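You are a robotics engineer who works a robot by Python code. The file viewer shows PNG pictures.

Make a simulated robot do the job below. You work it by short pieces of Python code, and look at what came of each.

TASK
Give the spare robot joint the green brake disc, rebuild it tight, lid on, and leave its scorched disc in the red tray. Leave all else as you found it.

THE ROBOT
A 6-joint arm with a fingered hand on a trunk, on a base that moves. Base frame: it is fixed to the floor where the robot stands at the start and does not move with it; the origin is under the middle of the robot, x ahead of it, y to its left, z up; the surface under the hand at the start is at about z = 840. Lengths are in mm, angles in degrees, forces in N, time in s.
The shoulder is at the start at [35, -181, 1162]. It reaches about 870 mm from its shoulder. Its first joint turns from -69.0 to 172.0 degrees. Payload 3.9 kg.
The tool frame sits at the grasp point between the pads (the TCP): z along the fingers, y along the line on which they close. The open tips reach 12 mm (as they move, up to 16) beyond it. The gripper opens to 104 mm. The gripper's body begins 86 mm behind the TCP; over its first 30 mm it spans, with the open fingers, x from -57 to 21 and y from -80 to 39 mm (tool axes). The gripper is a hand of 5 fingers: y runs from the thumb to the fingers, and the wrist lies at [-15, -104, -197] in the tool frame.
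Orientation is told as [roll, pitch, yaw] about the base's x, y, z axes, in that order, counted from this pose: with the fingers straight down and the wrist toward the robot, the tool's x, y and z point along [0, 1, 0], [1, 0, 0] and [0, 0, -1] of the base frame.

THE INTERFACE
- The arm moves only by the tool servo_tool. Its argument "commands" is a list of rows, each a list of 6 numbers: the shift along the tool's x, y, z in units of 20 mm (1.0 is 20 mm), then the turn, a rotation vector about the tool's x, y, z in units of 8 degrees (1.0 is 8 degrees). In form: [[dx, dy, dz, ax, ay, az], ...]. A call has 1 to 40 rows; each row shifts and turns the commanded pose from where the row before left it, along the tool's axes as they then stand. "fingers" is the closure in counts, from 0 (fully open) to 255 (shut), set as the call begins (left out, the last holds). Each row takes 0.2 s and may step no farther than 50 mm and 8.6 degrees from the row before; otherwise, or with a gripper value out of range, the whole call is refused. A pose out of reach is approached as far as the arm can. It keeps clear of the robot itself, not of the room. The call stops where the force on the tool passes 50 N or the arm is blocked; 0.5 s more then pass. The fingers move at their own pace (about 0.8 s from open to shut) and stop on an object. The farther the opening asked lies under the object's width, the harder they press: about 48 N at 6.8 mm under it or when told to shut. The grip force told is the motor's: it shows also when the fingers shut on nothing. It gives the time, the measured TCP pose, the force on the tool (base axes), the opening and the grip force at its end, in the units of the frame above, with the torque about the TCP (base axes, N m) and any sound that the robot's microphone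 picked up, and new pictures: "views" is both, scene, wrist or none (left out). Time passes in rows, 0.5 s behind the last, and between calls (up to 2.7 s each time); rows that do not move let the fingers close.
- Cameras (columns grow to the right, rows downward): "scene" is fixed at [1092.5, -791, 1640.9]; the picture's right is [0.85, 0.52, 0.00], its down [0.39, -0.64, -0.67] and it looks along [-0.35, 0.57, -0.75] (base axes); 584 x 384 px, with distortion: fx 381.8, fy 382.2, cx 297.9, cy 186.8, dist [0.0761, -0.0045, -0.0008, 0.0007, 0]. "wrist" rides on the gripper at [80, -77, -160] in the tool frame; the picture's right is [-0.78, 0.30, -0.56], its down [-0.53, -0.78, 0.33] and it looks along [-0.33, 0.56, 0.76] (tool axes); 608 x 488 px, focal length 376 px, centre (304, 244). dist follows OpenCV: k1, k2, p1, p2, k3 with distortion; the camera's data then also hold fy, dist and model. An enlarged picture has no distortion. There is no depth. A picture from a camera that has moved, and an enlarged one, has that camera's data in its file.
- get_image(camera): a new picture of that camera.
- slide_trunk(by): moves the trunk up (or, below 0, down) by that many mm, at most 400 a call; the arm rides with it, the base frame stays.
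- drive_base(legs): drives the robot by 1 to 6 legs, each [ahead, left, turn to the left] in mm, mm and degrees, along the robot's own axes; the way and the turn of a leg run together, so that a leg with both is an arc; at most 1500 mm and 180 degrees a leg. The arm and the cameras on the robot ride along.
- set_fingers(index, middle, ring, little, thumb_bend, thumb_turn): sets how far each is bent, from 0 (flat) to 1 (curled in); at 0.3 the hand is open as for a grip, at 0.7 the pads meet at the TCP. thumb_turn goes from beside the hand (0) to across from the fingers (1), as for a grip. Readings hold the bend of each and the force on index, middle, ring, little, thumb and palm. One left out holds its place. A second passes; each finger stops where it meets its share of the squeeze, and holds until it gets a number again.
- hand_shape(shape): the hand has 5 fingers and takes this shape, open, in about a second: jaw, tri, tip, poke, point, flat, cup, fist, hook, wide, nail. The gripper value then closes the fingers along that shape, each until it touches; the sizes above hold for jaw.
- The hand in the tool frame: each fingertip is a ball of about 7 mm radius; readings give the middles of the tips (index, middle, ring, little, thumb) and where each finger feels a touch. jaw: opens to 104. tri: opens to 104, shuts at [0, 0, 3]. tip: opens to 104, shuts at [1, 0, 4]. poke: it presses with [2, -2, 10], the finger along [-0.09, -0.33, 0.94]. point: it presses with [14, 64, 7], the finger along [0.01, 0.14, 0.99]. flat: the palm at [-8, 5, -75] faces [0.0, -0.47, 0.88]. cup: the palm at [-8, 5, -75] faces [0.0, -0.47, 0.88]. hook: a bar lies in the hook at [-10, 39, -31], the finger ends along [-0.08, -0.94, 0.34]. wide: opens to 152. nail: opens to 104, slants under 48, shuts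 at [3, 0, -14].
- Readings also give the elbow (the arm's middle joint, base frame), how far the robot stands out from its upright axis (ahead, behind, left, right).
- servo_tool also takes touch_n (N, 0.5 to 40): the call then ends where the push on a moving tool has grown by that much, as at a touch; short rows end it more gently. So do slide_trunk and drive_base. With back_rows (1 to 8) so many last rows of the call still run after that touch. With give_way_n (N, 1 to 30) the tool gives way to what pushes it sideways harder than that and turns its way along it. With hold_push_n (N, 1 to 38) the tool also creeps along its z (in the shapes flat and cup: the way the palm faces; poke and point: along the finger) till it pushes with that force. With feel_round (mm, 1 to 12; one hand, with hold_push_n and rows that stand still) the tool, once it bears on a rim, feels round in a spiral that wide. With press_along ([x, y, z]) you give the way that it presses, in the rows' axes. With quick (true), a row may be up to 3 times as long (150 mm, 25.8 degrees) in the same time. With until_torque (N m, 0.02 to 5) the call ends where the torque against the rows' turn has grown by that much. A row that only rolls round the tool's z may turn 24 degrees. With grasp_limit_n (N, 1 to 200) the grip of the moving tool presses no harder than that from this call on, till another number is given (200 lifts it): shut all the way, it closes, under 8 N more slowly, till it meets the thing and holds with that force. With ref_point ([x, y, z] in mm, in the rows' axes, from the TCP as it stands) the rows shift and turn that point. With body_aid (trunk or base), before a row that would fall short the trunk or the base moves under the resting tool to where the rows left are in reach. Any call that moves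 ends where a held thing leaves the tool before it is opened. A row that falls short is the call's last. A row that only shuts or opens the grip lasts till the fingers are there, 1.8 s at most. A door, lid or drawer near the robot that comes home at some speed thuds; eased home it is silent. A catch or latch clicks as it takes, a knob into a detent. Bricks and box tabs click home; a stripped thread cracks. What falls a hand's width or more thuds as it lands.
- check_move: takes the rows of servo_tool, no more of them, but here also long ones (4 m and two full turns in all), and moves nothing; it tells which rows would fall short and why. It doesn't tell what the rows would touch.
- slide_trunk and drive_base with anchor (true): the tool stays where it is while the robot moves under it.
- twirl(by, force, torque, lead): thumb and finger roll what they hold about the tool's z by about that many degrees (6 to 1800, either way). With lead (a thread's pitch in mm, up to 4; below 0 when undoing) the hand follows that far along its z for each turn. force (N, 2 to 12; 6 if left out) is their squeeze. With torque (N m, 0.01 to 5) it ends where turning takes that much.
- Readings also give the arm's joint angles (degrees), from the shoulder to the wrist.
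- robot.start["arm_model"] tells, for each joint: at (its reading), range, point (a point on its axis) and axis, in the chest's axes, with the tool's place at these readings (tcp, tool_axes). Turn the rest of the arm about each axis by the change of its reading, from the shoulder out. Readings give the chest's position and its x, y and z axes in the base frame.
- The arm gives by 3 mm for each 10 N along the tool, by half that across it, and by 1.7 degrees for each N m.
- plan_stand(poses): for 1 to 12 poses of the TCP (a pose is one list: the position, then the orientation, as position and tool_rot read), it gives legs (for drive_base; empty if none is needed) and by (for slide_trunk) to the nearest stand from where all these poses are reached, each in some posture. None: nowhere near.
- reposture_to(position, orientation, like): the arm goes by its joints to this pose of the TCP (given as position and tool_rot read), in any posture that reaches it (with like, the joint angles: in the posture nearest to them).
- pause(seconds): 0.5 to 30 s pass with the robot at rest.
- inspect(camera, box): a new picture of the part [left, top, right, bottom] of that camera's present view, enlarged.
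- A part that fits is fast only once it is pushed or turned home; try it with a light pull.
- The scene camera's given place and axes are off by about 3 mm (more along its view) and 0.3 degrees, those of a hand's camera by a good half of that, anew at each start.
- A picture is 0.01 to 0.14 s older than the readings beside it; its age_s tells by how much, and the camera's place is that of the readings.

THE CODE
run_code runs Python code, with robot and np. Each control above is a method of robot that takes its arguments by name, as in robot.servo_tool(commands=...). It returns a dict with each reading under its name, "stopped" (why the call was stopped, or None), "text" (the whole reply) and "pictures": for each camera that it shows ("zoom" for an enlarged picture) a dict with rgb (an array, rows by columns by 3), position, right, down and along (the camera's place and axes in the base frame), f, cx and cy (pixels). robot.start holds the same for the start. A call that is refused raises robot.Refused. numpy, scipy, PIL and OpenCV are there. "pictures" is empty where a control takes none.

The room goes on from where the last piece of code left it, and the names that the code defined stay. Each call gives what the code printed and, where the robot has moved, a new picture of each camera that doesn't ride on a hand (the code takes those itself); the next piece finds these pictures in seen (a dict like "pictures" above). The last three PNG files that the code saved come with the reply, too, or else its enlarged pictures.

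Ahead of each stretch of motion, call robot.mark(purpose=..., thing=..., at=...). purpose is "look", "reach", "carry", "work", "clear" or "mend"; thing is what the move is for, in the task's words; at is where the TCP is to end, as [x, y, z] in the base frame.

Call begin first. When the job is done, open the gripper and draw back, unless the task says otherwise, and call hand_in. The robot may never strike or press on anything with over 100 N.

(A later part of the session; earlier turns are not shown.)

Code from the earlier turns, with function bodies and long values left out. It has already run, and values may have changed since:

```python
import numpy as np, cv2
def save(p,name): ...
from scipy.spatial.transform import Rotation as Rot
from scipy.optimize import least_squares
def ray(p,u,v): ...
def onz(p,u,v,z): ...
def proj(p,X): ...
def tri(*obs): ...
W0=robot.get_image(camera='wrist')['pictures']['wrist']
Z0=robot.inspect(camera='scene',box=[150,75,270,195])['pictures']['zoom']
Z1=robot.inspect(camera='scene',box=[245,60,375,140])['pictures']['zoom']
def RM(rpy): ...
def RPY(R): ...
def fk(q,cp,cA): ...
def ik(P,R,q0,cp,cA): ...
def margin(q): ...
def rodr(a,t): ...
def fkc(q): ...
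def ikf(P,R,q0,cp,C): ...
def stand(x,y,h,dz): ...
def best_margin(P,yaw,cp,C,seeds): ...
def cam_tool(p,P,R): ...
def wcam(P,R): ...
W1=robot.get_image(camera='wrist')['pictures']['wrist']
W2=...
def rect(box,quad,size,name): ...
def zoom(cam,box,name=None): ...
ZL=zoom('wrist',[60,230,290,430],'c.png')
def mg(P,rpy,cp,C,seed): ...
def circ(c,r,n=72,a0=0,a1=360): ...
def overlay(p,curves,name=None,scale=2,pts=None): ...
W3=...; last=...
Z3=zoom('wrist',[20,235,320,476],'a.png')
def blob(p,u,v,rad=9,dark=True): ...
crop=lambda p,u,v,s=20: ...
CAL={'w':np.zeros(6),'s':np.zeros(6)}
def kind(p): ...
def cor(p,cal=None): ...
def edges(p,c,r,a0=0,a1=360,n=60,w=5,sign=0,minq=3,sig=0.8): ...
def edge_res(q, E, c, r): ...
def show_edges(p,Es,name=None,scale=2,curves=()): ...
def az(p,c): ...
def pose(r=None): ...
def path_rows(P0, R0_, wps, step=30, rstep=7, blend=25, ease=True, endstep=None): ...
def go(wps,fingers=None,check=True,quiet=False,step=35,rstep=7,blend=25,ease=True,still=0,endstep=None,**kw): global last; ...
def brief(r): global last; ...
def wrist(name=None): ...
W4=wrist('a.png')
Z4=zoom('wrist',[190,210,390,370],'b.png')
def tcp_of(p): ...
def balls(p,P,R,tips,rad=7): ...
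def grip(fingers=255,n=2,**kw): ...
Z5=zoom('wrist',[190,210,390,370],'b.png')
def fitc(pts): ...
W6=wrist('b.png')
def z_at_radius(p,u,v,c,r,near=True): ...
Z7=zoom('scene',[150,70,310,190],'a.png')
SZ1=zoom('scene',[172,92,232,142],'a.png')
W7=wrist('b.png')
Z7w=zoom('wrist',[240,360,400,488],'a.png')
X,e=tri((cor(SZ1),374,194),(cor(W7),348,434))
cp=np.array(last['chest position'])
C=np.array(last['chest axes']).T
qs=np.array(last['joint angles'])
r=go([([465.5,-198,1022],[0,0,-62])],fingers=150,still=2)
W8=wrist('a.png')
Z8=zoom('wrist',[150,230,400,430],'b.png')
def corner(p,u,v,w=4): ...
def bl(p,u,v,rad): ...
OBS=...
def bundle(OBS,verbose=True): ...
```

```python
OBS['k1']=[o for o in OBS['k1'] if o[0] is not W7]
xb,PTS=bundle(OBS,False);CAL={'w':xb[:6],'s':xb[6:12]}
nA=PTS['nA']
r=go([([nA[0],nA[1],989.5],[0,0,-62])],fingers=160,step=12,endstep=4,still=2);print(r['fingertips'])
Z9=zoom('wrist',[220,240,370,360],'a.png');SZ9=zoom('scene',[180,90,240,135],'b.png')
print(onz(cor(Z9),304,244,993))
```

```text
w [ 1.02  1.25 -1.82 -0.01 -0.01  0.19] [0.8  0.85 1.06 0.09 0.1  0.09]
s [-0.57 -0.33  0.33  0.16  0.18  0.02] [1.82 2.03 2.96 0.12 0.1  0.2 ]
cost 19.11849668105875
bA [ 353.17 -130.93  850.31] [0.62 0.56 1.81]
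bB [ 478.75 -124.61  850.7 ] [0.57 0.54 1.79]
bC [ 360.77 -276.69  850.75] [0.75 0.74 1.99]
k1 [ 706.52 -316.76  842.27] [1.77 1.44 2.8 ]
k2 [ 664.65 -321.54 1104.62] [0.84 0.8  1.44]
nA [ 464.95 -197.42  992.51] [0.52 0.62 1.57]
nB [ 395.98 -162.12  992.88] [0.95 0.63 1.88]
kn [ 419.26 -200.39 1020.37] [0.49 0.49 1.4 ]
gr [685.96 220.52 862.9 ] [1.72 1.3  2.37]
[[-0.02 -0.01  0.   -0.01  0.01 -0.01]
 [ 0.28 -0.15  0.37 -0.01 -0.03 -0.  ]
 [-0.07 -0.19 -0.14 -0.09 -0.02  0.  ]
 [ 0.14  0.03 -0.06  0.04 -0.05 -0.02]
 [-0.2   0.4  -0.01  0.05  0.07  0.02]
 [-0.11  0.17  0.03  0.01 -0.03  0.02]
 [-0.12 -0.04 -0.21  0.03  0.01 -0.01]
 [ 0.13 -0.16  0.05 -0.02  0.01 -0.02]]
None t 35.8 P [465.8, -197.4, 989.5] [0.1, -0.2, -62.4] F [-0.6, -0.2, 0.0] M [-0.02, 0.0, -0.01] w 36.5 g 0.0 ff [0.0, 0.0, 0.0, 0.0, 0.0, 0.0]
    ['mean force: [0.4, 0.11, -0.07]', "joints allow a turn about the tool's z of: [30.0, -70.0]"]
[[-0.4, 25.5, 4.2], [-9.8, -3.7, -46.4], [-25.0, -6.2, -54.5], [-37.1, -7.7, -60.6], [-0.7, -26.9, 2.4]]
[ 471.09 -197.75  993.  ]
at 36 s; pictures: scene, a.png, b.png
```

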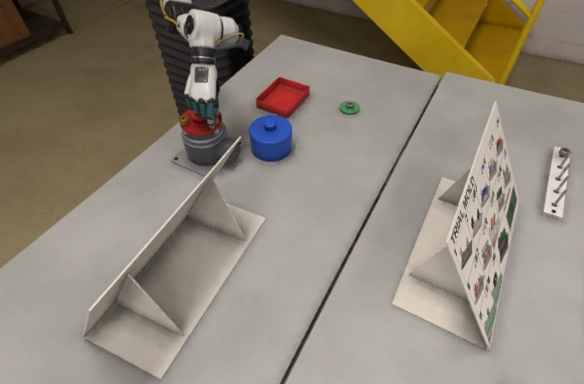

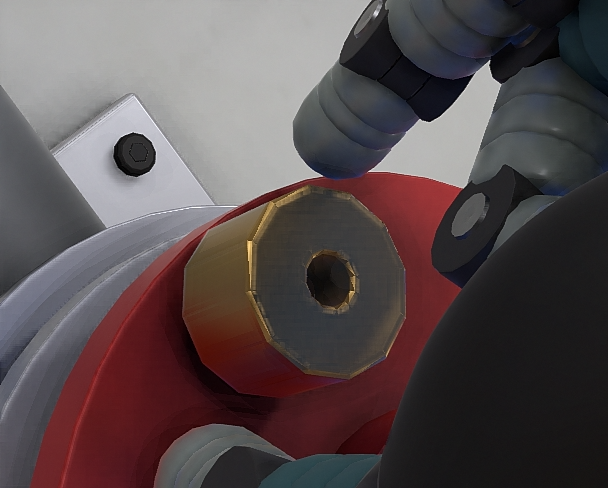

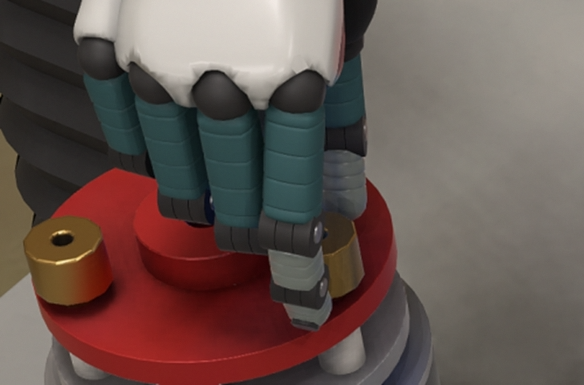

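```python
print(onz(cor(Z9),332,281,992.6))
robot.mark(purpose='work',thing='first brass nut',at=[465,-197.4,997])
r=robot.twirl(by=-360,force=10,lead=-1.5);brief(r);print(r['fingertips'])
Z10=zoom('wrist',[220,240,370,360],'a.png');SZ10=zoom('scene',[180,90,240,135],'b.png')
```

```text
[ 465.11 -198.43  992.6 ]
the grip shut on nothing t 38.6 P [462.8, -198.9, 1003.3] [-0.2, 0.0, -62.3] F [-0.6, 0.1, 0.2] M [-0.03, 0.03, 0.0] w 0.0 g 9.9 ff [0.1, 0.1, 0.0, 0.0, 0.0, 0.0]
    ['mean force: [-0.18, -0.72, 9.07]', 'fingers rolled: 0.0', 'strokes: 0', 'stopped: the grip shut on nothing']
[[3.9, -6.1, 0.0], [-8.5, -2.7, -58.3], [-24.4, -6.2, -64.2], [-35.8, -6.3, -69.9], [-4.8, 2.1, -1.0]]
at 39 s; pictures: scene, a.png, b.png
```

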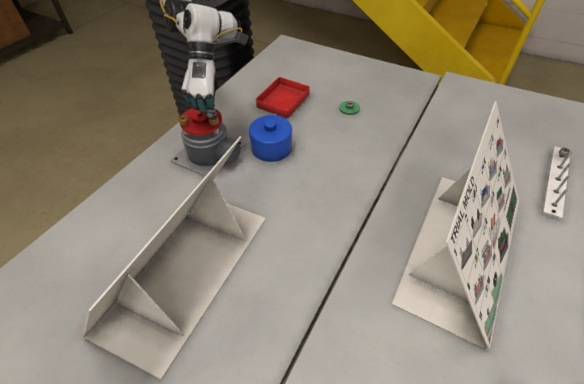

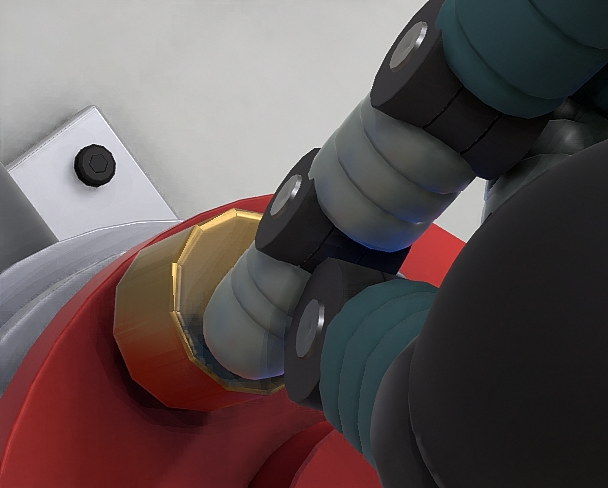

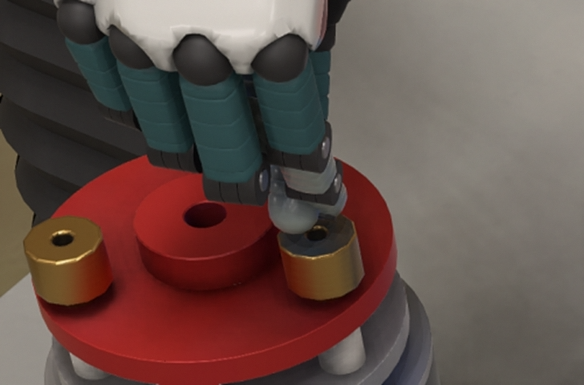

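```python
print(tri((cor(Z7w),414.5,286),(cor(Z8),285,226),(cor(SZ1),374,194),(cor(Z9),332,281)))
print(tri((cor(Z8),285,226),(cor(Z9),332,281),(cor(SZ10),317,233)))
P9,R9=tcp_of(wrist()) if False else (np.array([465.8,-197.4,989.5]),RM([0.1,-0.2,-62.4]))
tips9=[[-0.4,25.5,4.2],[-0.7,-26.9,2.4]]
n=[465.1,-198.2]
cv=lambda p:balls(p,P9,R9,tips9)+[circ([*n,992],12),circ([*n,974],12),circ([419.8,-200,974],58),circ([419.8,-200,986],22)]
a=overlay(cor(Z9),cv(Z9),'a.png',2);b=overlay(cor(SZ9),cv(SZ9),'b.png',2)
```

```text
(array([ 464.99, -197.83,  992.44]), [0.2, 0.6, 0.1, 0.6])
(array([ 465.08, -197.73,  992.47]), [0.6, 0.7, 0.4])
at 39 s; pictures: a.png, b.png
```

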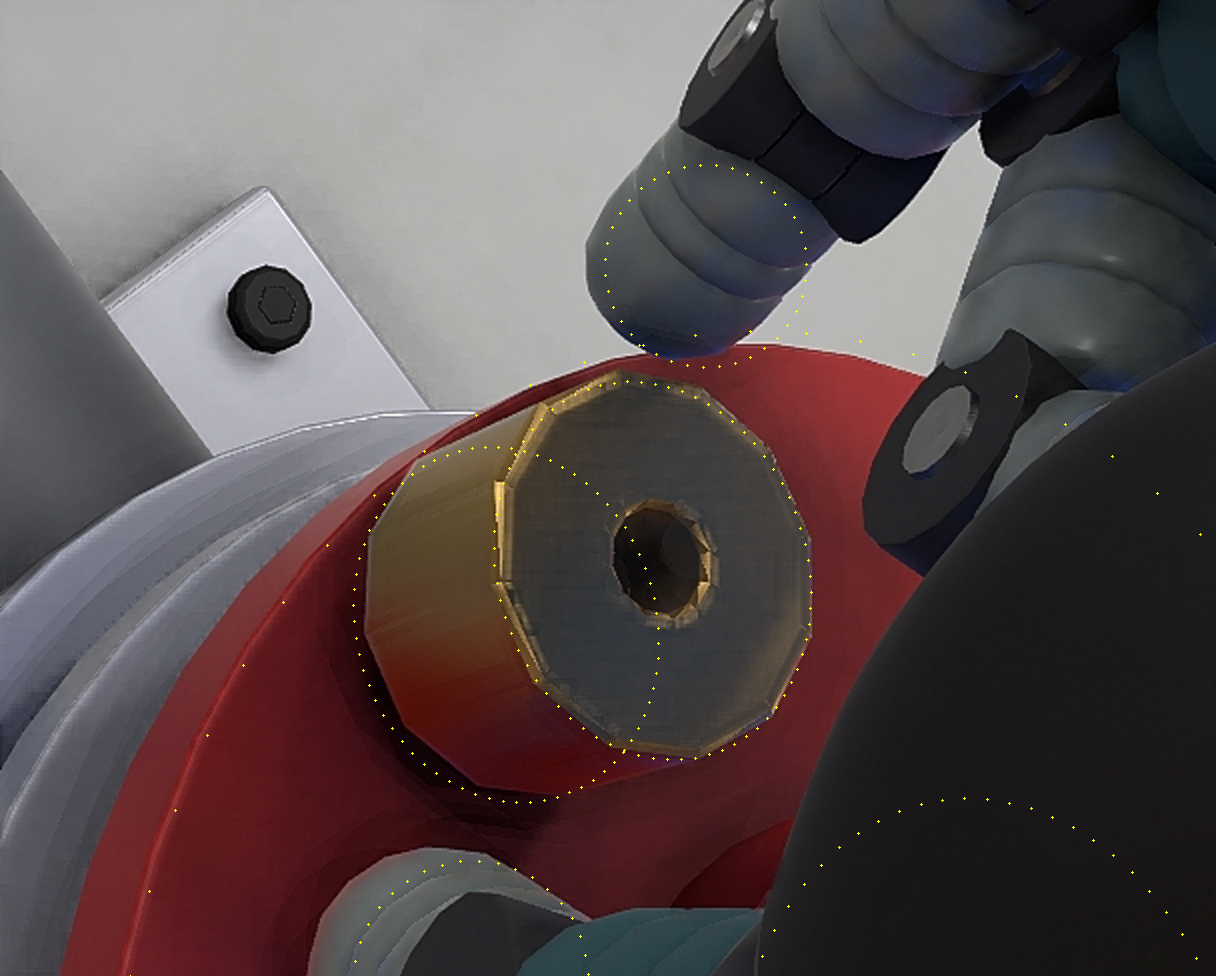

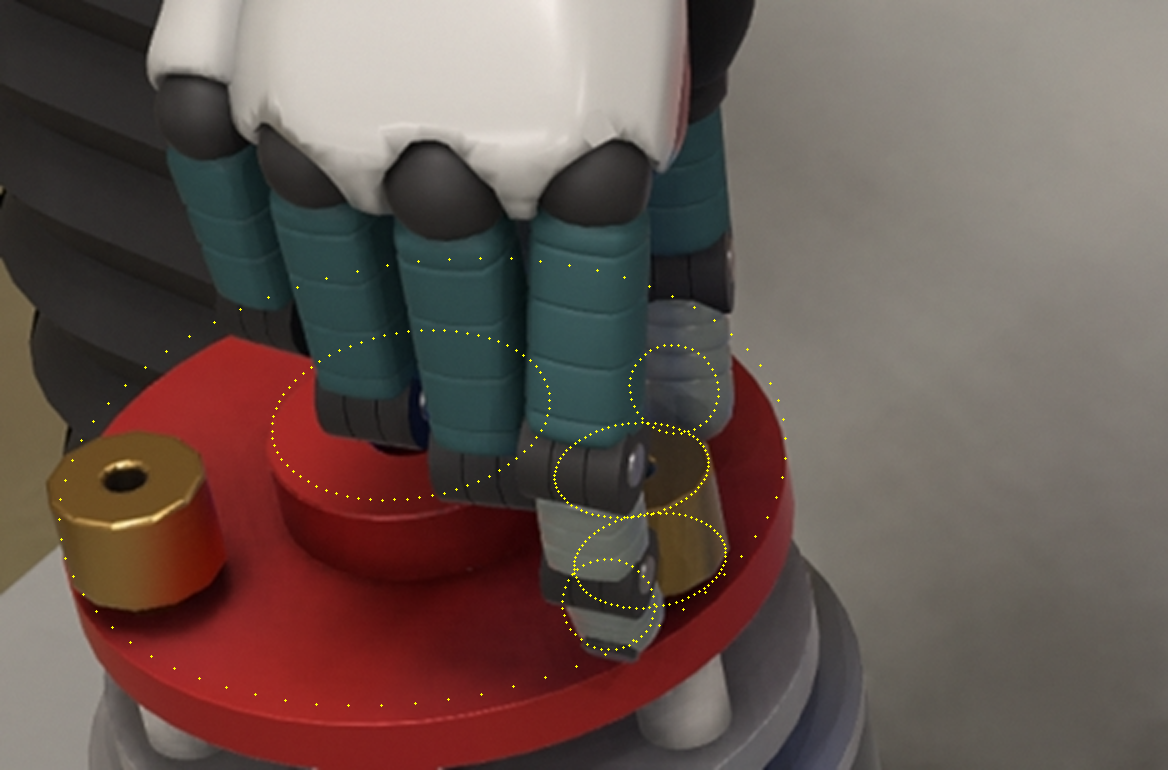

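```python
robot.mark(purpose='mend',thing='first brass nut',at=[465,-197.8,985.5])
r=go([([464.5,-198,1007],[0,0,-62])],fingers=160,still=4)
r=go([([465.0,-197.8,985.5],[0,0,-62])],step=8,endstep=3,still=2);print(r['fingertips'])
r=grip(215,n=6,grasp_limit_n=5)
Z11=zoom('wrist',[220,240,370,360],'a.png');SZ11=zoom('scene',[180,90,240,135],'b.png')
```

```text
None t 39.8 P [466.4, -196.8, 1005.5] [-0.2, 0.0, -62.3] F [-0.8, -0.2, -0.3] M [0.01, -0.01, 0.01] w 37.6 g 0.1 ff [0.0, 0.0, 0.1, 0.0, 0.1, 0.1]
    ['mean force: [-0.2, 0.1, -0.17]', "joints allow a turn about the tool's z of: [30.0, -70.0]"]
None t 41.8 P [465.4, -198.6, 985.2] [0.3, 0.2, -61.9] F [0.3, -0.3, -0.4] M [-0.01, -0.01, -0.01] w 37.6 g 0.0 ff [0.1, 0.0, 0.0, 0.1, 0.1, 0.0]
    ['mean force: [-0.16, -0.15, 0.17]', "joints allow a turn about the tool's z of: [30.0, -70.0]"]
[[-0.5, 25.8, 3.7], [-9.5, -4.0, -46.6], [-25.7, -6.6, -54.0], [-36.5, -9.7, -62.1], [-0.3, -28.4, 3.0]]
None t 44.0 P [464.2, -198.8, 992.4] [0.5, -0.4, -62.1] F [-2.2, -0.8, 10.9] M [0.11, 0.0, -0.06] w 21.7 g 5.0 ff [0.0, 0.0, 0.0, 0.0, 0.1, 0.0]
    ['mean force: [-1.71, -0.6, 6.7]', "joints allow a turn about the tool's z of: [30.0, -70.0]"]
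    tips [[0.8, 13.7, 3.6], [-8.2, -2.2, -56.7], [-24.7, -5.5, -63.7], [-38.0, -5.5, -69.5], [0.9, -16.6, 3.1]]
at 44 s; pictures: scene, a.png, b.png
```

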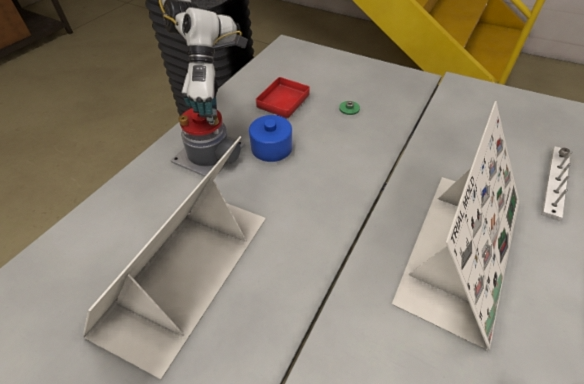

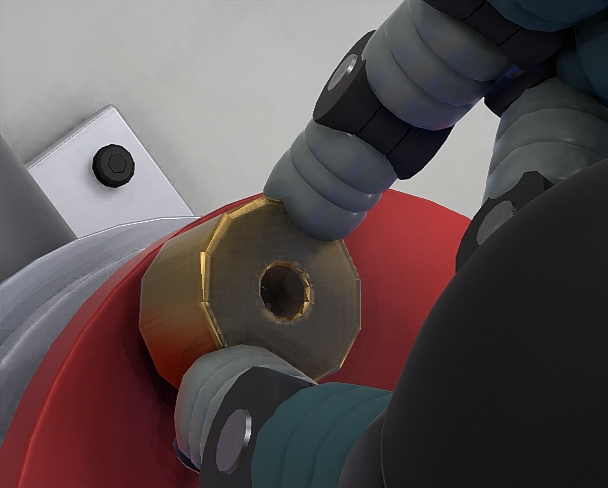

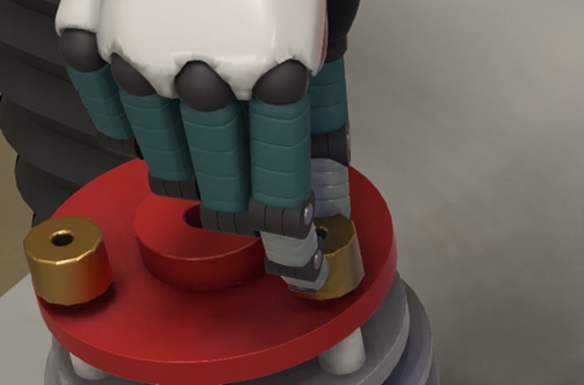

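```python
for p in (Z4,Z5,W6,W7,Z8,Z9,Z10,Z11): print(tcp_of(p)[0])
print(last['text'])
r=robot.pause(seconds=0.5);print(r['text']);last=r
```

```text
[ 420.67 -200.78 1017.52]
[ 421.78 -195.75 1013.69]
[ 419.32 -198.35 1121.59]
[ 518.9  -118.31 1040.55]
[ 465.95 -197.85 1021.74]
[ 466.71 -196.23  989.42]
[ 465.08 -198.69 1001.67]
[ 463.38 -198.26  992.81]
clock: 44.0
position: [464.2, -198.8, 992.4]
tool_rot: [0.5, -0.4, -62.1]
ft_force: [-2.2, -0.8, 10.9]
mean force: [-1.71, -0.6, 6.7]
moment: [0.11, 0.0, -0.06]
grip_width: 21.7
grip_force: 5.0
shape: tip
bend: [0.66, 0.99, 1.0, 1.0, 0.63, 1.0]
finger forces: [0.0, 0.0, 0.0, 0.0, 0.1, 0.0]
fingertips: [[0.8, 13.7, 3.6], [-8.2, -2.2, -56.7], [-24.7, -5.5, -63.7], [-38.0, -5.5, -69.5], [0.9, -16.6, 3.1]]
joint angles: [56.4, 34.3, 0.0, 52.8, -2.9, -81.1, 38.6]
elbow: [159.3, 53.7, 1087.2]
joints allow a turn about the tool's z of: [30.0, -70.0]
trunk travel left (down, up): [-330.0, 127.0]
robot x, y, heading: [-101.6, 421.1, 0.2]
stands out: [602.0, 291.0, 284.0, 674.0]
chest position: [-121.4, 417.3, 1226.2]
chest axes: [[0.999, 0.0046, -0.0436], [-0.0045, 1.0, 0.0024], [0.0436, -0.0022, 0.999]]
clock: 44.5
position: [463.8, -199.0, 992.4]
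tool_rot: [0.4, -0.4, -62.3]
ft_force: [-3.1, -2.2, 11.8]
mean force: [-2.49, -0.93, 12.14]
moment: [0.05, 0.02, -0.06]
grip_width: 21.4
grip_force: 5.3
shape: tip
bend: [0.66, 0.99, 1.0, 1.0, 0.63, 1.0]
finger forces: [0.2, 0.1, 0.1, 0.0, 0.9, 0.0]
fingertips: [[0.8, 13.7, 3.6], [-8.2, -2.2, -56.7], [-24.7, -5.5, -63.7], [-38.0, -5.5, -69.5], [0.9, -16.6, 3.1]]
touch: [[0.5, 9.9, 2.7], -, -, -, [1.2, -13.0, 3.3]]
joint angles: [56.4, 34.4, 0.0, 52.8, -2.9, -81.1, 38.6]
elbow: [159.3, 53.7, 1087.2]
trunk travel left (down, up): [-330.0, 127.0]
robot x, y, heading: [-101.6, 421.1, 0.2]
stands out: [602.0, 291.0, 284.0, 675.0]
chest position: [-121.5, 417.2, 1226.1]
chest axes: [[0.999, 0.0045, -0.0435], [-0.0044, 1.0, 0.0025], [0.0435, -0.0023, 0.999]]
at 45 s; pictures: scene
```

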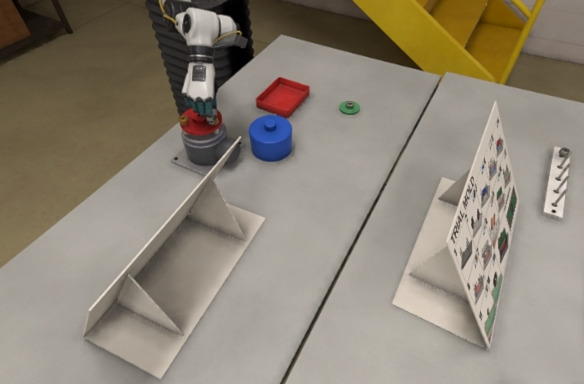

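```python
def on_tool_x(p,u,v,x,P,R):
    o,d=ray(cor(p),u,v);o=R.T@(o-P);d=R.T@d;return o+d*(x-o[0])/d[0]
P11,R11=np.array([464.2,-198.8,992.4]),RM([0.5,-0.4,-62.1]);P10,R10=np.array([462.8,-198.9,1003.3]),RM([-0.2,0,-62.3])
for x in (0,-3,-6): print('mid DIP 11',on_tool_x(Z11,497,222,x,P11,R11),'mid DIP 9',on_tool_x(Z9,470,215,x,P9,R9))
for x in (6,9): print('idx DIP',on_tool_x(Z11,343,73,x,P11,R11),'thumb IP',on_tool_x(Z11,233,440,x,P11,R11))
X,e=tri((cor(Z11),343,73),(cor(SZ11),317,263));print('idx DIP tri',R11.T@(X-P11),e)
X,e=tri((cor(Z10),408,42),(cor(SZ10),326,145));print('idx PIP tri',R10.T@(X-P10),e)
for x in (0,-3,-6): print('mid PIP',on_tool_x(SZ10,263,185,x,P10,R10))
a=zoom('wrist',[280,170,440,340],'a.png');b=zoom('scene',[190,100,225,127],'b.png')
```

```text
mid DIP 11 [  0.    -2.63 -40.84] mid DIP 9 [  0.     1.85 -31.88]
mid DIP 11 [ -3.     0.32 -36.24] mid DIP 9 [ -3.     4.92 -27.06]
mid DIP 11 [ -6.     3.28 -31.65] mid DIP 9 [ -6.     7.98 -22.25]
idx DIP [ 6.   27.1  -4.47] thumb IP [  6.   -26.24 -10.47]
idx DIP [  9.    22.67 -10.95] thumb IP [  9.   -28.47 -16.7 ]
idx DIP tri [ 7.96 24.61 -7.99] [0.3, 0.3]
idx PIP tri [ 16.69  15.35 -34.53] [0.5, 0.5]
mid PIP [  0.    31.49 -31.21]
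mid PIP [ -3.    23.07 -24.69]
mid PIP [ -6.    14.64 -18.17]
at 45 s; pictures: a.png, b.png
```

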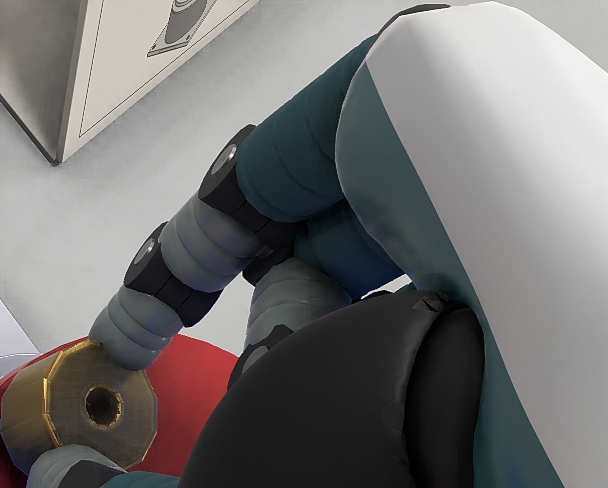

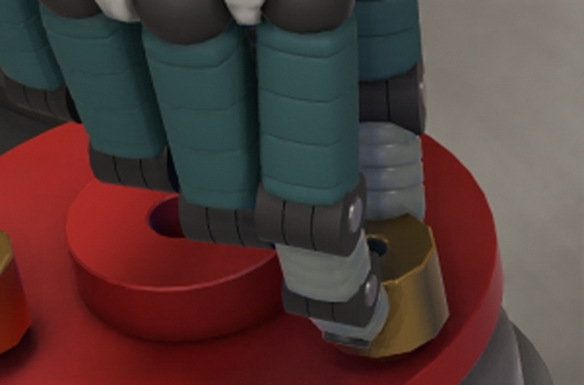

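```python
P,R=pose();ft=last['fingertips']
p=zoom('wrist',[240,255,345,340]);s_=zoom('scene',[198,108,222,128])
n=[465.0,-197.8]
cv=lambda p:balls(p,P,R,[ft[0],ft[4]])+[circ([*n,992.4],12),circ([*n,976],12)]
overlay(cor(p),cv(p),'a.png',2);overlay(cor(s_),cv(s_),'b.png',2);
```

```text
at 45 s; pictures: a.png, b.png
```

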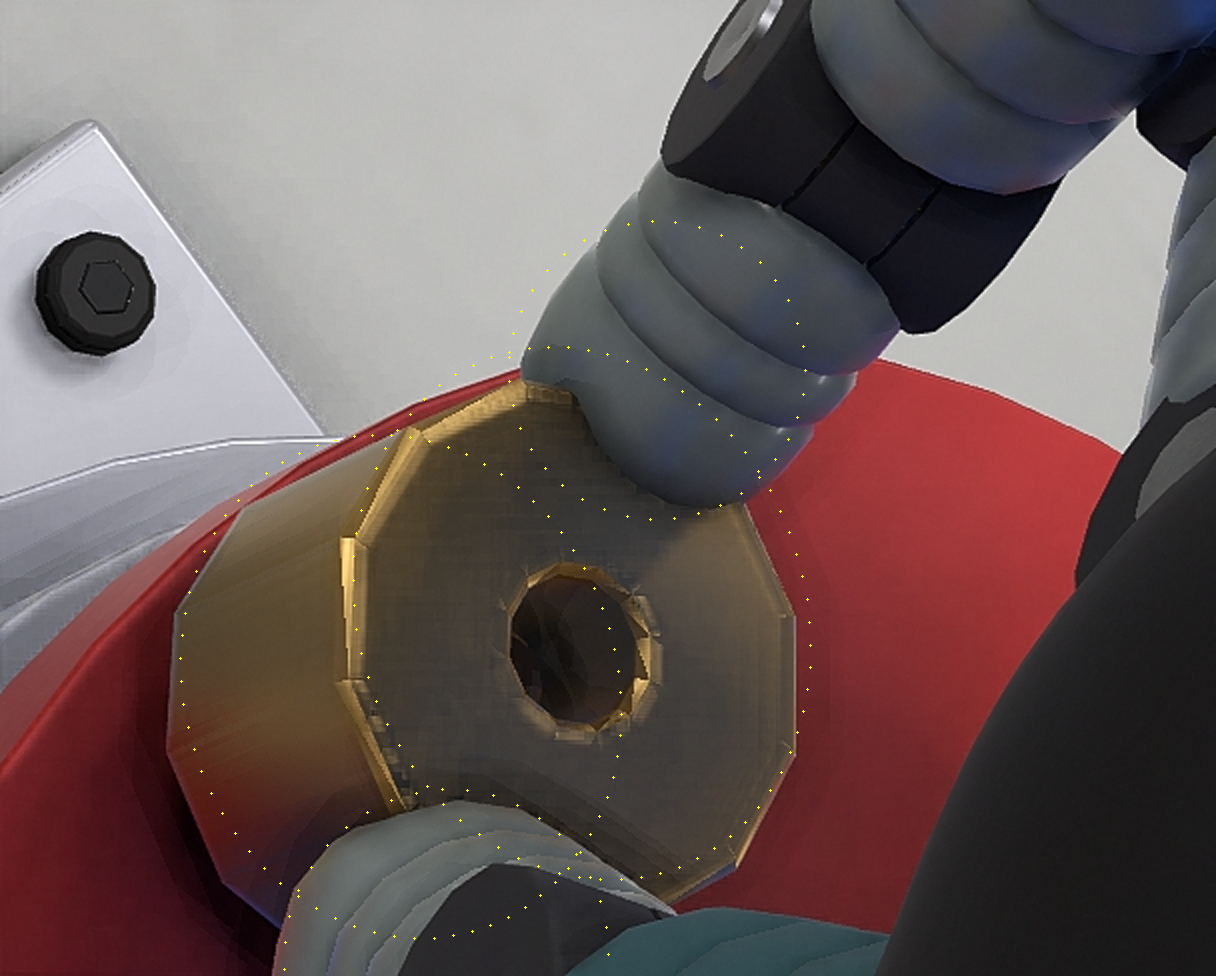

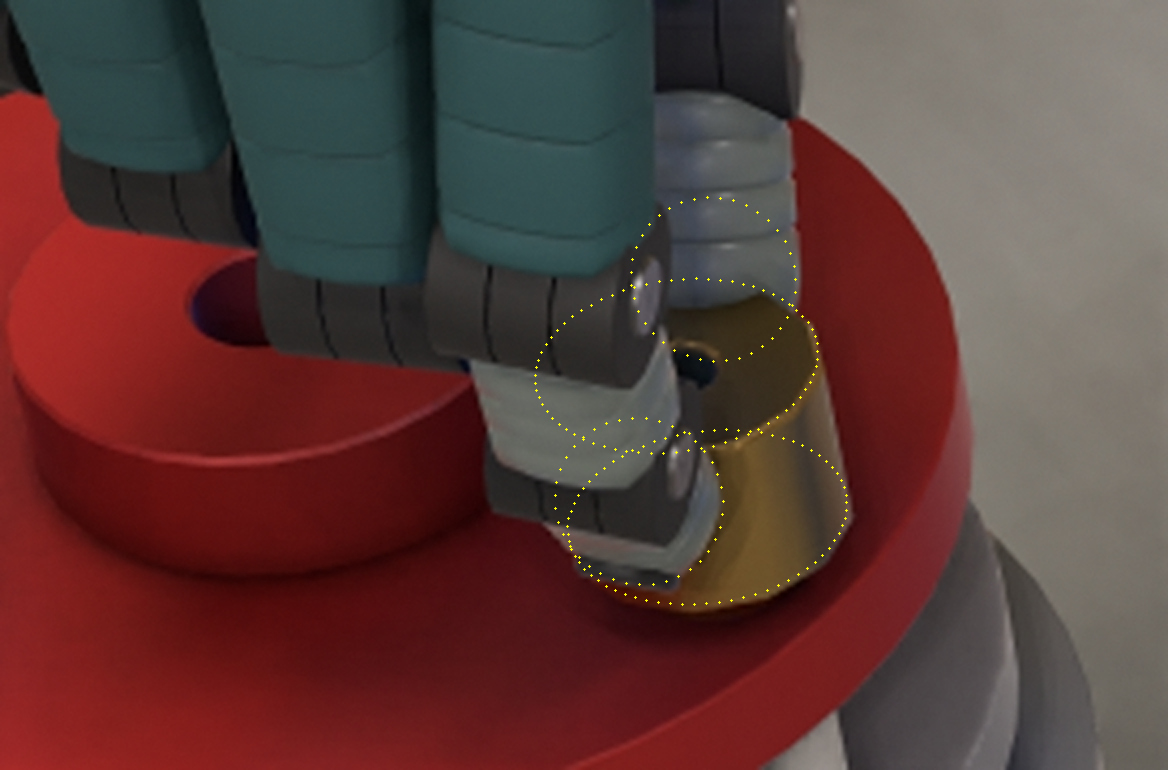

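```python
for f in (178,190,200):
    r=grip(f,n=4);print('    bend',r['bend'])
Z12=zoom('wrist',[240,255,345,340],'a.png')
```

```text
None t 46.9 P [467.2, -199.6, 992.7] [0.3, -0.3, -62.2] F [-0.2, 0.0, -0.4] M [0.01, -0.02, -0.01] w 32.9 g 0.1 ff [0.0, 0.0, 0.0, 0.0, 0.0, 0.0]
    ['mean force: [-1.14, 0.26, 4.64]', "joints allow a turn about the tool's z of: [30.0, -60.0]"]
    tips [[-0.1, 24.1, 3.8], [-9.5, -3.6, -48.0], [-24.2, -6.4, -54.9], [-36.6, -7.9, -61.6], [0.5, -23.4, 2.6]]
    bend [0.58, 0.93, 0.95, 0.96, 0.58, 1.0]
None t 48.8 P [466.8, -199.7, 992.6] [0.3, -0.3, -62.2] F [0.5, 0.0, 0.1] M [-0.01, 0.01, 0.03] w 26.7 g 0.0 ff [0.0, 0.0, 0.0, 0.0, 0.1, 0.0]
    ['mean force: [-0.39, 0.54, 0.88]', "joints allow a turn about the tool's z of: [30.0, -60.0]"]
    tips [[0.2, 20.5, 4.3], [-9.5, -3.6, -48.0], [-24.8, -8.9, -55.0], [-36.9, -8.2, -61.3], [0.5, -21.6, 2.3]]
    bend [0.59, 0.93, 0.95, 0.96, 0.6, 1.0]
None t 50.3 P [463.0, -201.6, 999.7] [0.5, -0.5, -62.3] F [-2.2, 0.8, 13.9] M [0.15, 0.06, 0.0] w 21.0 g 2.4 ff [0.0, 0.0, 0.1, 0.1, 0.0, 0.0]
    ['mean force: [-1.35, 1.02, 6.23]', "joints allow a turn about the tool's z of: [30.0, -60.0]"]
    tips [[0.7, 13.2, 2.7], [-8.2, -2.9, -55.7], [-25.4, -6.4, -62.8], [-37.0, -6.1, -69.8], [1.3, -12.7, 0.8]]
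    bend [0.67, 0.99, 1.0, 1.0, 0.63, 1.0]
at 50 s; pictures: scene, a.png
```

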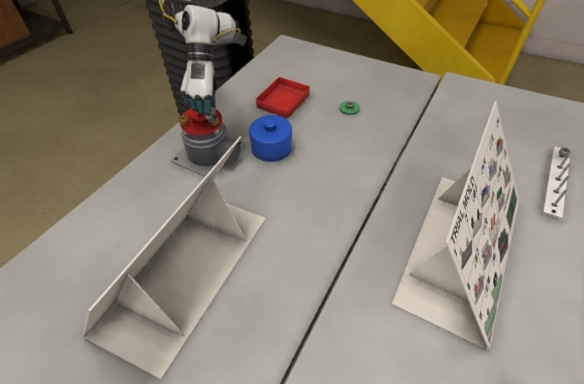

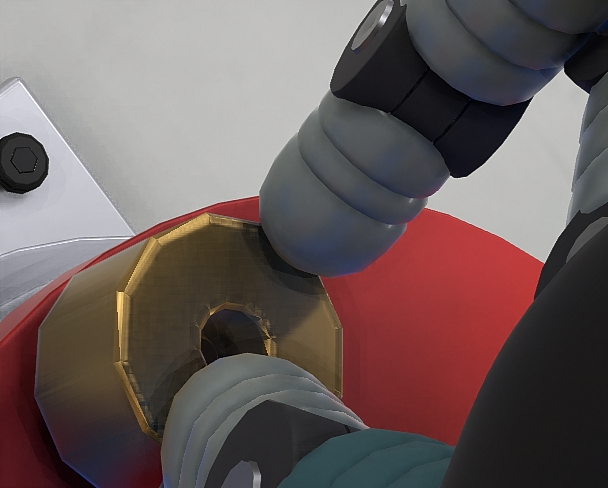

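```python
r=robot.hand_shape(shape='nail');brief(r);print(r['fingertips'])
r=go([([465.0,-197.8,1003],[0,0,-62])],fingers=165,still=5);print(r['fingertips'],r['bend'])
Z13=zoom('wrist',[220,230,380,358],'a.png');SZ13=zoom('scene',[185,95,230,130],'b.png')
```

```text
None t 51.2 P [466.2, -201.0, 993.4] [0.3, -0.3, -62.1] F [-0.9, 0.3, -1.6] M [0.01, 0.0, 0.01] w 91.9 g 0.1 ff [0.1, 0.0, 0.0, 0.1, 0.1, 0.1]
[[-0.1, 57.3, 2.1], [-9.2, -4.1, -46.6], [-25.6, -7.1, -56.6], [-35.5, -6.5, -63.8], [-0.1, -58.4, 1.7]]
None t 53.1 P [464.8, -194.8, 994.6] [-0.2, 0.3, -61.7] F [0.5, -0.1, -0.7] M [0.01, 0.0, 0.01] w 36.0 g 0.0 ff [0.1, 0.1, 0.0, 0.0, 0.0, 0.0]
    ['mean force: [-0.03, -0.03, -0.03]', "joints allow a turn about the tool's z of: [30.0, -70.0]"]
[[2.0, 23.2, -14.5], [-9.2, -4.1, -46.6], [-24.6, -6.8, -54.5], [-35.9, -7.9, -61.6], [1.5, -26.4, -15.1]] [0.68, 0.93, 0.95, 0.96, 0.44, 1.0]
at 53 s; pictures: scene, a.png, b.png
```

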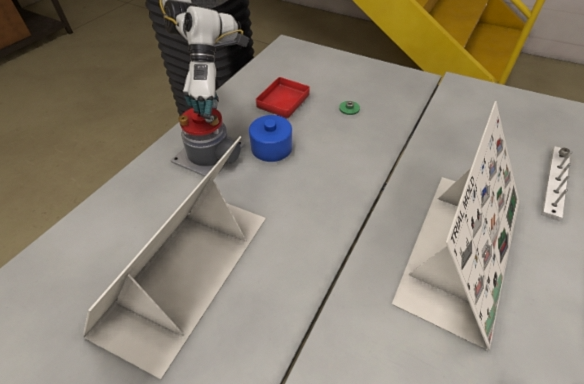

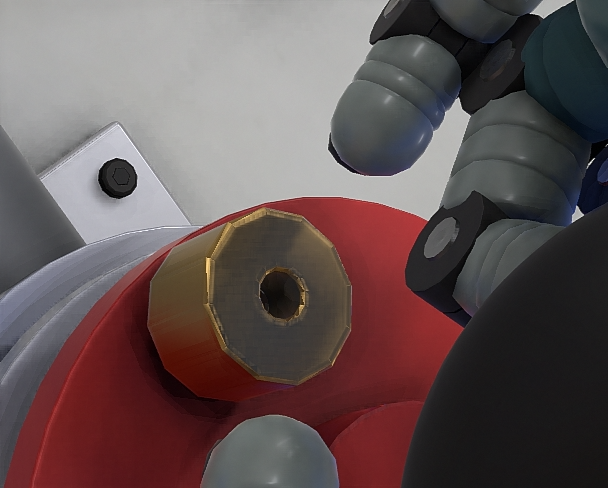

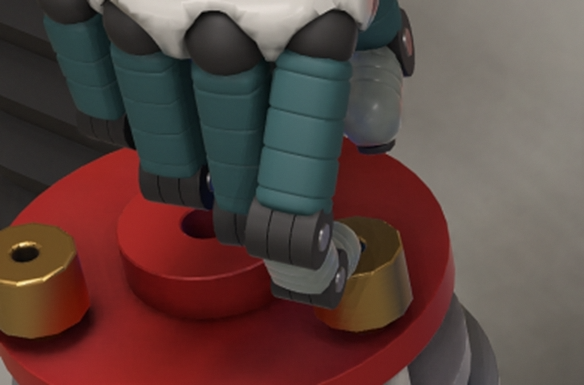

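```python
Rn=RM([0,0,-62]);tgt=np.array([465.0,-197.8,971.5])-Rn@np.array([1.7,-1.0,0])
r=go([([tgt[0],tgt[1],988],[0,0,-62]),(tgt,None)],step=5,endstep=3,still=2,touch_n=2.5);print(tgt,r['fingertips'])
Z14=zoom('wrist',[220,230,380,358],'a.png');SZ14=zoom('scene',[185,95,230,130],'b.png')
```

```text
None t 54.7 P [463.7, -200.8, 974.0] [-0.2, -0.2, -62.1] F [0.0, 0.4, -0.4] M [0.03, 0.03, 0.02] w 36.9 g 0.1 ff [0.0, 0.1, 0.0, 0.0, 0.0, 0.0]
    ['mean force: [0.25, 0.62, 0.26]', "joints allow a turn about the tool's z of: [30.0, -60.0]"]
[ 463.97 -199.48  971.5 ] [[1.7, 25.6, -13.6], [-9.2, -4.1, -46.6], [-24.6, -6.8, -54.5], [-35.9, -7.9, -61.6], [1.9, -26.2, -14.5]]
at 55 s; pictures: scene, a.png, b.png
```

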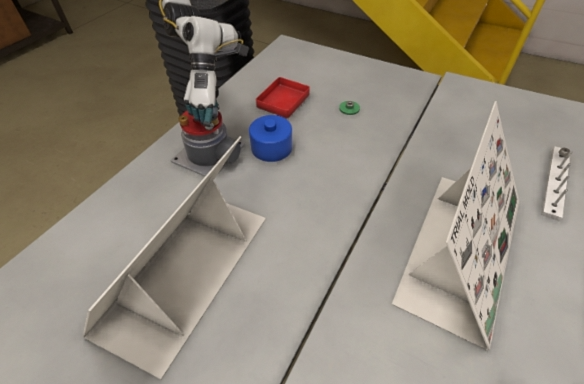

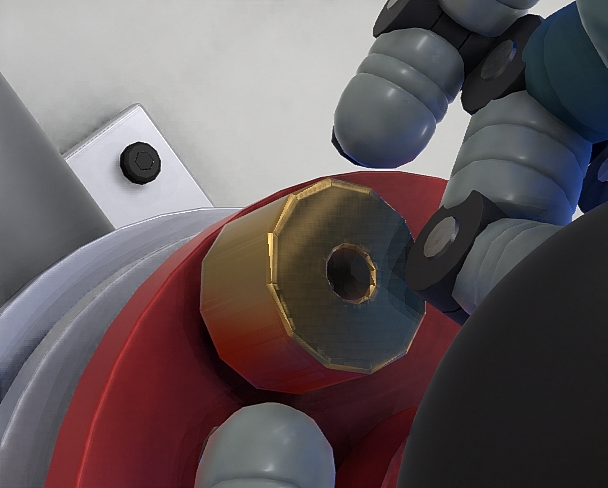

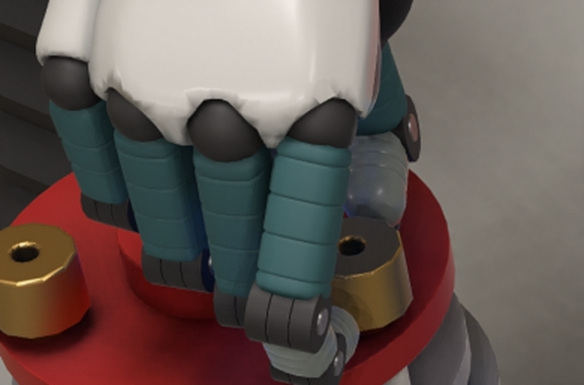

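```python
r=go([(tgt+[0,0.3,-0.5],None)],step=2,endstep=2,still=2,touch_n=2.5)
r=grip(215,n=6,grasp_limit_n=5);print(r['bend'])
Z15=zoom('wrist',[220,230,380,358],'a.png');SZ15=zoom('scene',[185,100,230,135],'b.png')
```

```text
None t 55.7 P [463.2, -197.2, 968.5] [-0.1, -0.2, -62.1] F [0.1, 0.5, 0.7] M [0.0, 0.01, 0.0] w 36.9 g 0.0 ff [0.0, 0.0, 0.0, 0.0, 0.0, 0.0]
    ['mean force: [-0.06, -0.33, 0.03]', "joints allow a turn about the tool's z of: [30.0, -70.0]"]
None t 58.4 P [463.8, -197.6, 972.9] [0.0, -0.3, -62.1] F [-2.0, -0.8, 4.2] M [-0.02, -0.05, -0.05] w 18.6 g 5.4 ff [0.0, 0.0, 0.1, 0.1, 0.0, 0.1]
    ['mean force: [-0.75, -1.67, 3.22]', "joints allow a turn about the tool's z of: [30.0, -70.0]"]
    tips [[2.8, 16.3, -13.7], [-9.0, -2.8, -56.7], [-25.8, -6.1, -64.1], [-37.3, -5.6, -69.6], [3.5, -17.4, -16.2]]
[0.72, 1.0, 1.0, 1.0, 0.5, 1.0]
at 58 s; pictures: scene, a.png, b.png
```

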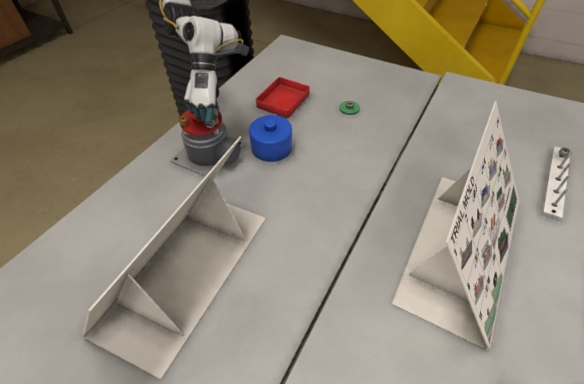

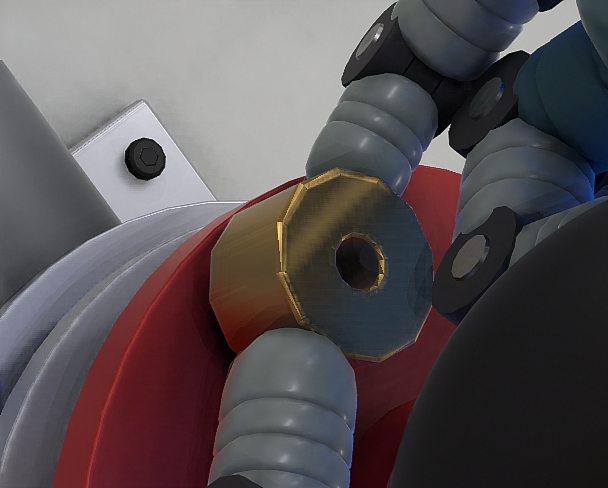

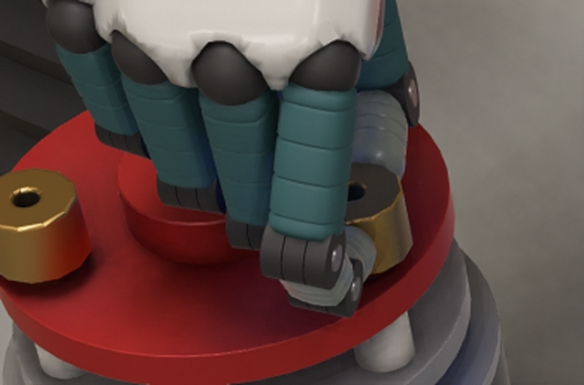

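```python
robot.mark(purpose='work',thing='first brass nut',at=[464,-198,980])
r=robot.twirl(by=-360,force=6,lead=-1.5);brief(r);print(r['fingertips'])
Z16=zoom('wrist',[220,230,380,358],'a.png');SZ16=zoom('scene',[185,100,230,135],'b.png')
```

```text
the grip shut on nothing t 61.5 P [463.8, -199.9, 984.7] [-0.2, 0.3, -62.0] F [-0.6, 0.2, 1.1] M [0.02, -0.02, -0.01] w 8.5 g 6.2 ff [0.1, 0.0, 0.0, 0.1, 0.0, 0.0]
    ['mean force: [-0.02, -1.46, 6.43]', 'fingers rolled: 0.0', 'strokes: 0', 'stopped: the grip shut on nothing']
[[3.9, 8.4, -15.8], [-8.3, -1.5, -58.5], [-24.8, -3.9, -65.8], [-37.3, -5.0, -69.4], [3.1, -11.0, -16.6]]
at 62 s; pictures: scene, a.png, b.png
```

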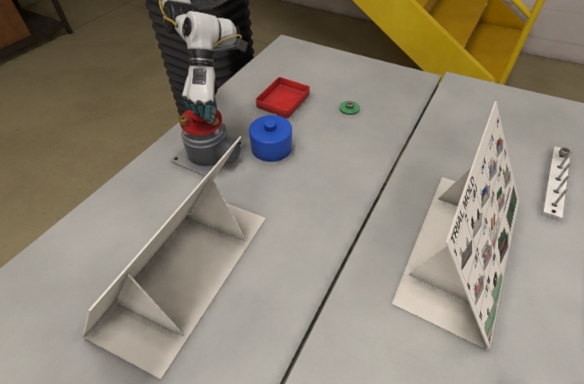

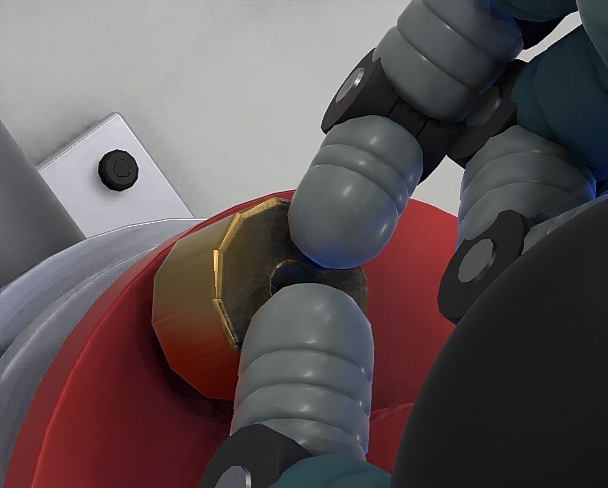

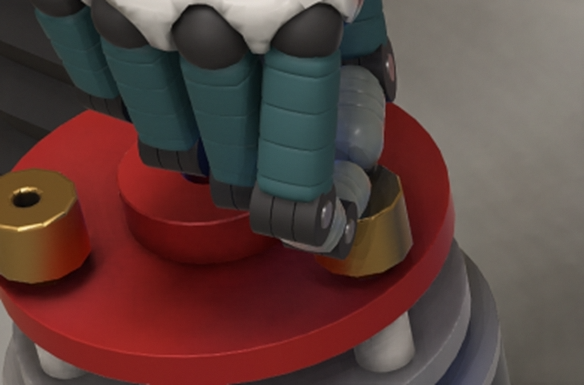

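```python
robot.mark(purpose='mend',thing='first brass nut',at=[465,-197.8,984])
r=robot.hand_shape(shape='tip');brief(r)
r=go([([465.0,-197.8,984.5],[0,0,-62])],fingers=160,still=6,step=3,endstep=2);print(r['fingertips'])
Za=zoom('wrist',[220,230,380,358],'a.png')
r=robot.servo_tool(commands=[[0,-0.075,0,0,0,0]]*9,touch_n=3);brief(r);print(r['fingertips'])
r=robot.pause(seconds=0.6);brief(r);print(r['fingertips'])
P,R=pose();print('nut in tool',R.T@(np.array([465,-197.8,992.4])-P),'F tool',R.T@np.array(r['mean force']))
Zb=zoom('wrist',[220,230,380,358],'b.png')
```

```text
None t 62.6 P [462.9, -199.7, 983.7] [-0.2, 0.2, -62.0] F [-0.1, -0.2, 0.1] M [-0.01, 0.0, 0.02] w 90.7 g 0.0 ff [0.0, 0.0, 0.0, 0.0, 0.1, 0.0]
None t 64.5 P [465.3, -199.5, 984.9] [-0.2, 0.2, -62.0] F [0.4, -0.1, -0.2] M [0.04, 0.04, -0.01] w 37.8 g 0.0 ff [0.0, 0.0, 0.0, 0.0, 0.0, 0.0]
    ['mean force: [-0.02, 0.01, 0.21]', "joints allow a turn about the tool's z of: [30.0, -70.0]"]
[[0.2, 26.1, 3.8], [-9.1, -4.2, -46.7], [-25.5, -7.5, -54.6], [-36.2, -8.0, -62.6], [0.3, -27.6, 2.7]]
None t 66.6 P [459.1, -185.8, 988.5] [-0.1, 0.0, -62.2] F [0.3, -2.3, 1.8] M [-0.04, -0.01, -0.01] w 40.5 g 0.2 ff [0.0, 0.0, 0.0, 0.0, 0.0, 0.1]
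    ["joints allow a turn about the tool's z of: [40.0, -70.0]"]
[[-0.1, 29.0, 3.5], [-9.1, -3.2, -46.2], [-23.8, -6.7, -54.7], [-36.5, -8.5, -60.9], [0.3, -27.6, 2.7]]
None t 67.2 P [459.3, -185.5, 988.1] [-0.1, 0.0, -62.2] F [-0.1, -3.3, 1.9] M [-0.03, -0.02, -0.04] w 40.8 g 0.1 ff [0.0, 0.1, 0.0, 0.0, 0.0, 0.0]
    ['mean force: [-0.01, -2.74, 2.02]']
[[-0.1, 29.0, 3.5], [-9.1, -3.2, -46.2], [-23.8, -6.7, -54.7], [-36.5, -8.5, -60.9], [0.3, -27.6, 2.7]]
nut in tool [-0.7  13.54 -4.3 ] F tool [-1.29  2.42 -2.02]
at 67 s; pictures: scene, a.png, b.png
```

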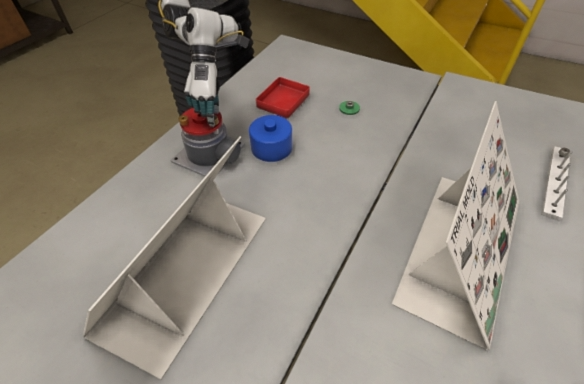

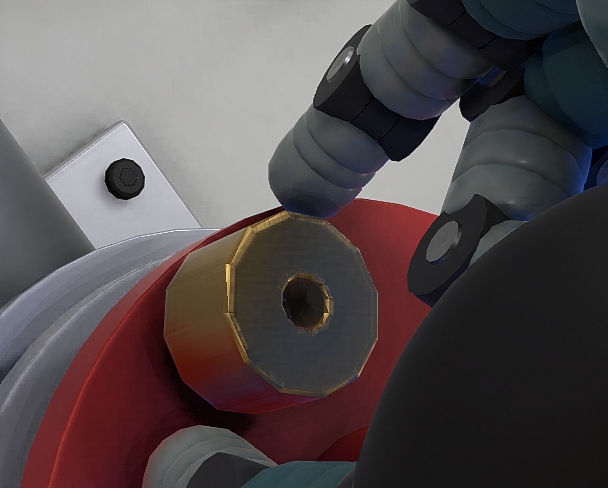

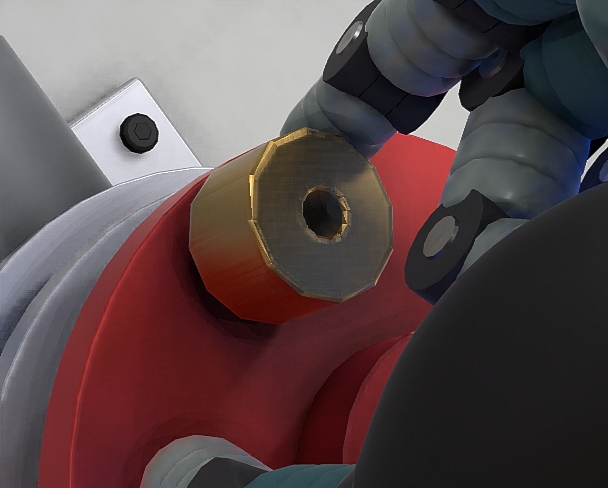

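```python
r=go([([465.3,-198.2,985.5],[0,0,-62])],still=2,step=4,endstep=2)
P,R=pose();print('nut in tool',R.T@(np.array([465,-197.8,992.4])-P))
r=grip(255,n=3,grasp_limit_n=20);print(r['bend'])
Zb=zoom('wrist',[220,230,380,358],'a.png');SZb=zoom('scene',[185,100,230,135],'b.png')
```

```text
None t 68.7 P [464.8, -198.8, 982.0] [0.5, 0.0, -62.1] F [-0.4, -0.5, 2.4] M [0.07, 0.03, 0.0] w 39.0 g 0.1 ff [0.0, 0.1, 0.0, 0.0, 0.0, 0.1]
    ['mean force: [-0.16, 0.22, 1.96]', "joints allow a turn about the tool's z of: [30.0, -60.0]"]
nut in tool [  0.74  -0.79 -10.39]
None t 70.4 P [463.1, -201.2, 990.0] [0.8, -0.7, -62.1] F [-2.0, -1.4, 13.5] M [0.07, -0.21, -0.12] w 0.6 g 20.3 ff [20.5, 0.0, 0.0, 0.0, 17.6, 0.1]
    ['mean force: [-0.31, -1.12, 6.33]', 'touch: [[1.4, 8.9, 5.4], -, -, -, [2.2, -13.7, 4.6]]', "joints allow a turn about the tool's z of: [30.0, -60.0]"]
    tips [[1.5, 9.8, 6.3], [-8.5, -2.7, -47.8], [-23.7, -6.3, -58.4], [-36.0, -8.2, -64.2], [2.1, -14.9, 4.3]]
[0.62, 0.94, 0.96, 0.98, 0.66, 1.0]
at 70 s; pictures: scene, a.png, b.png
```

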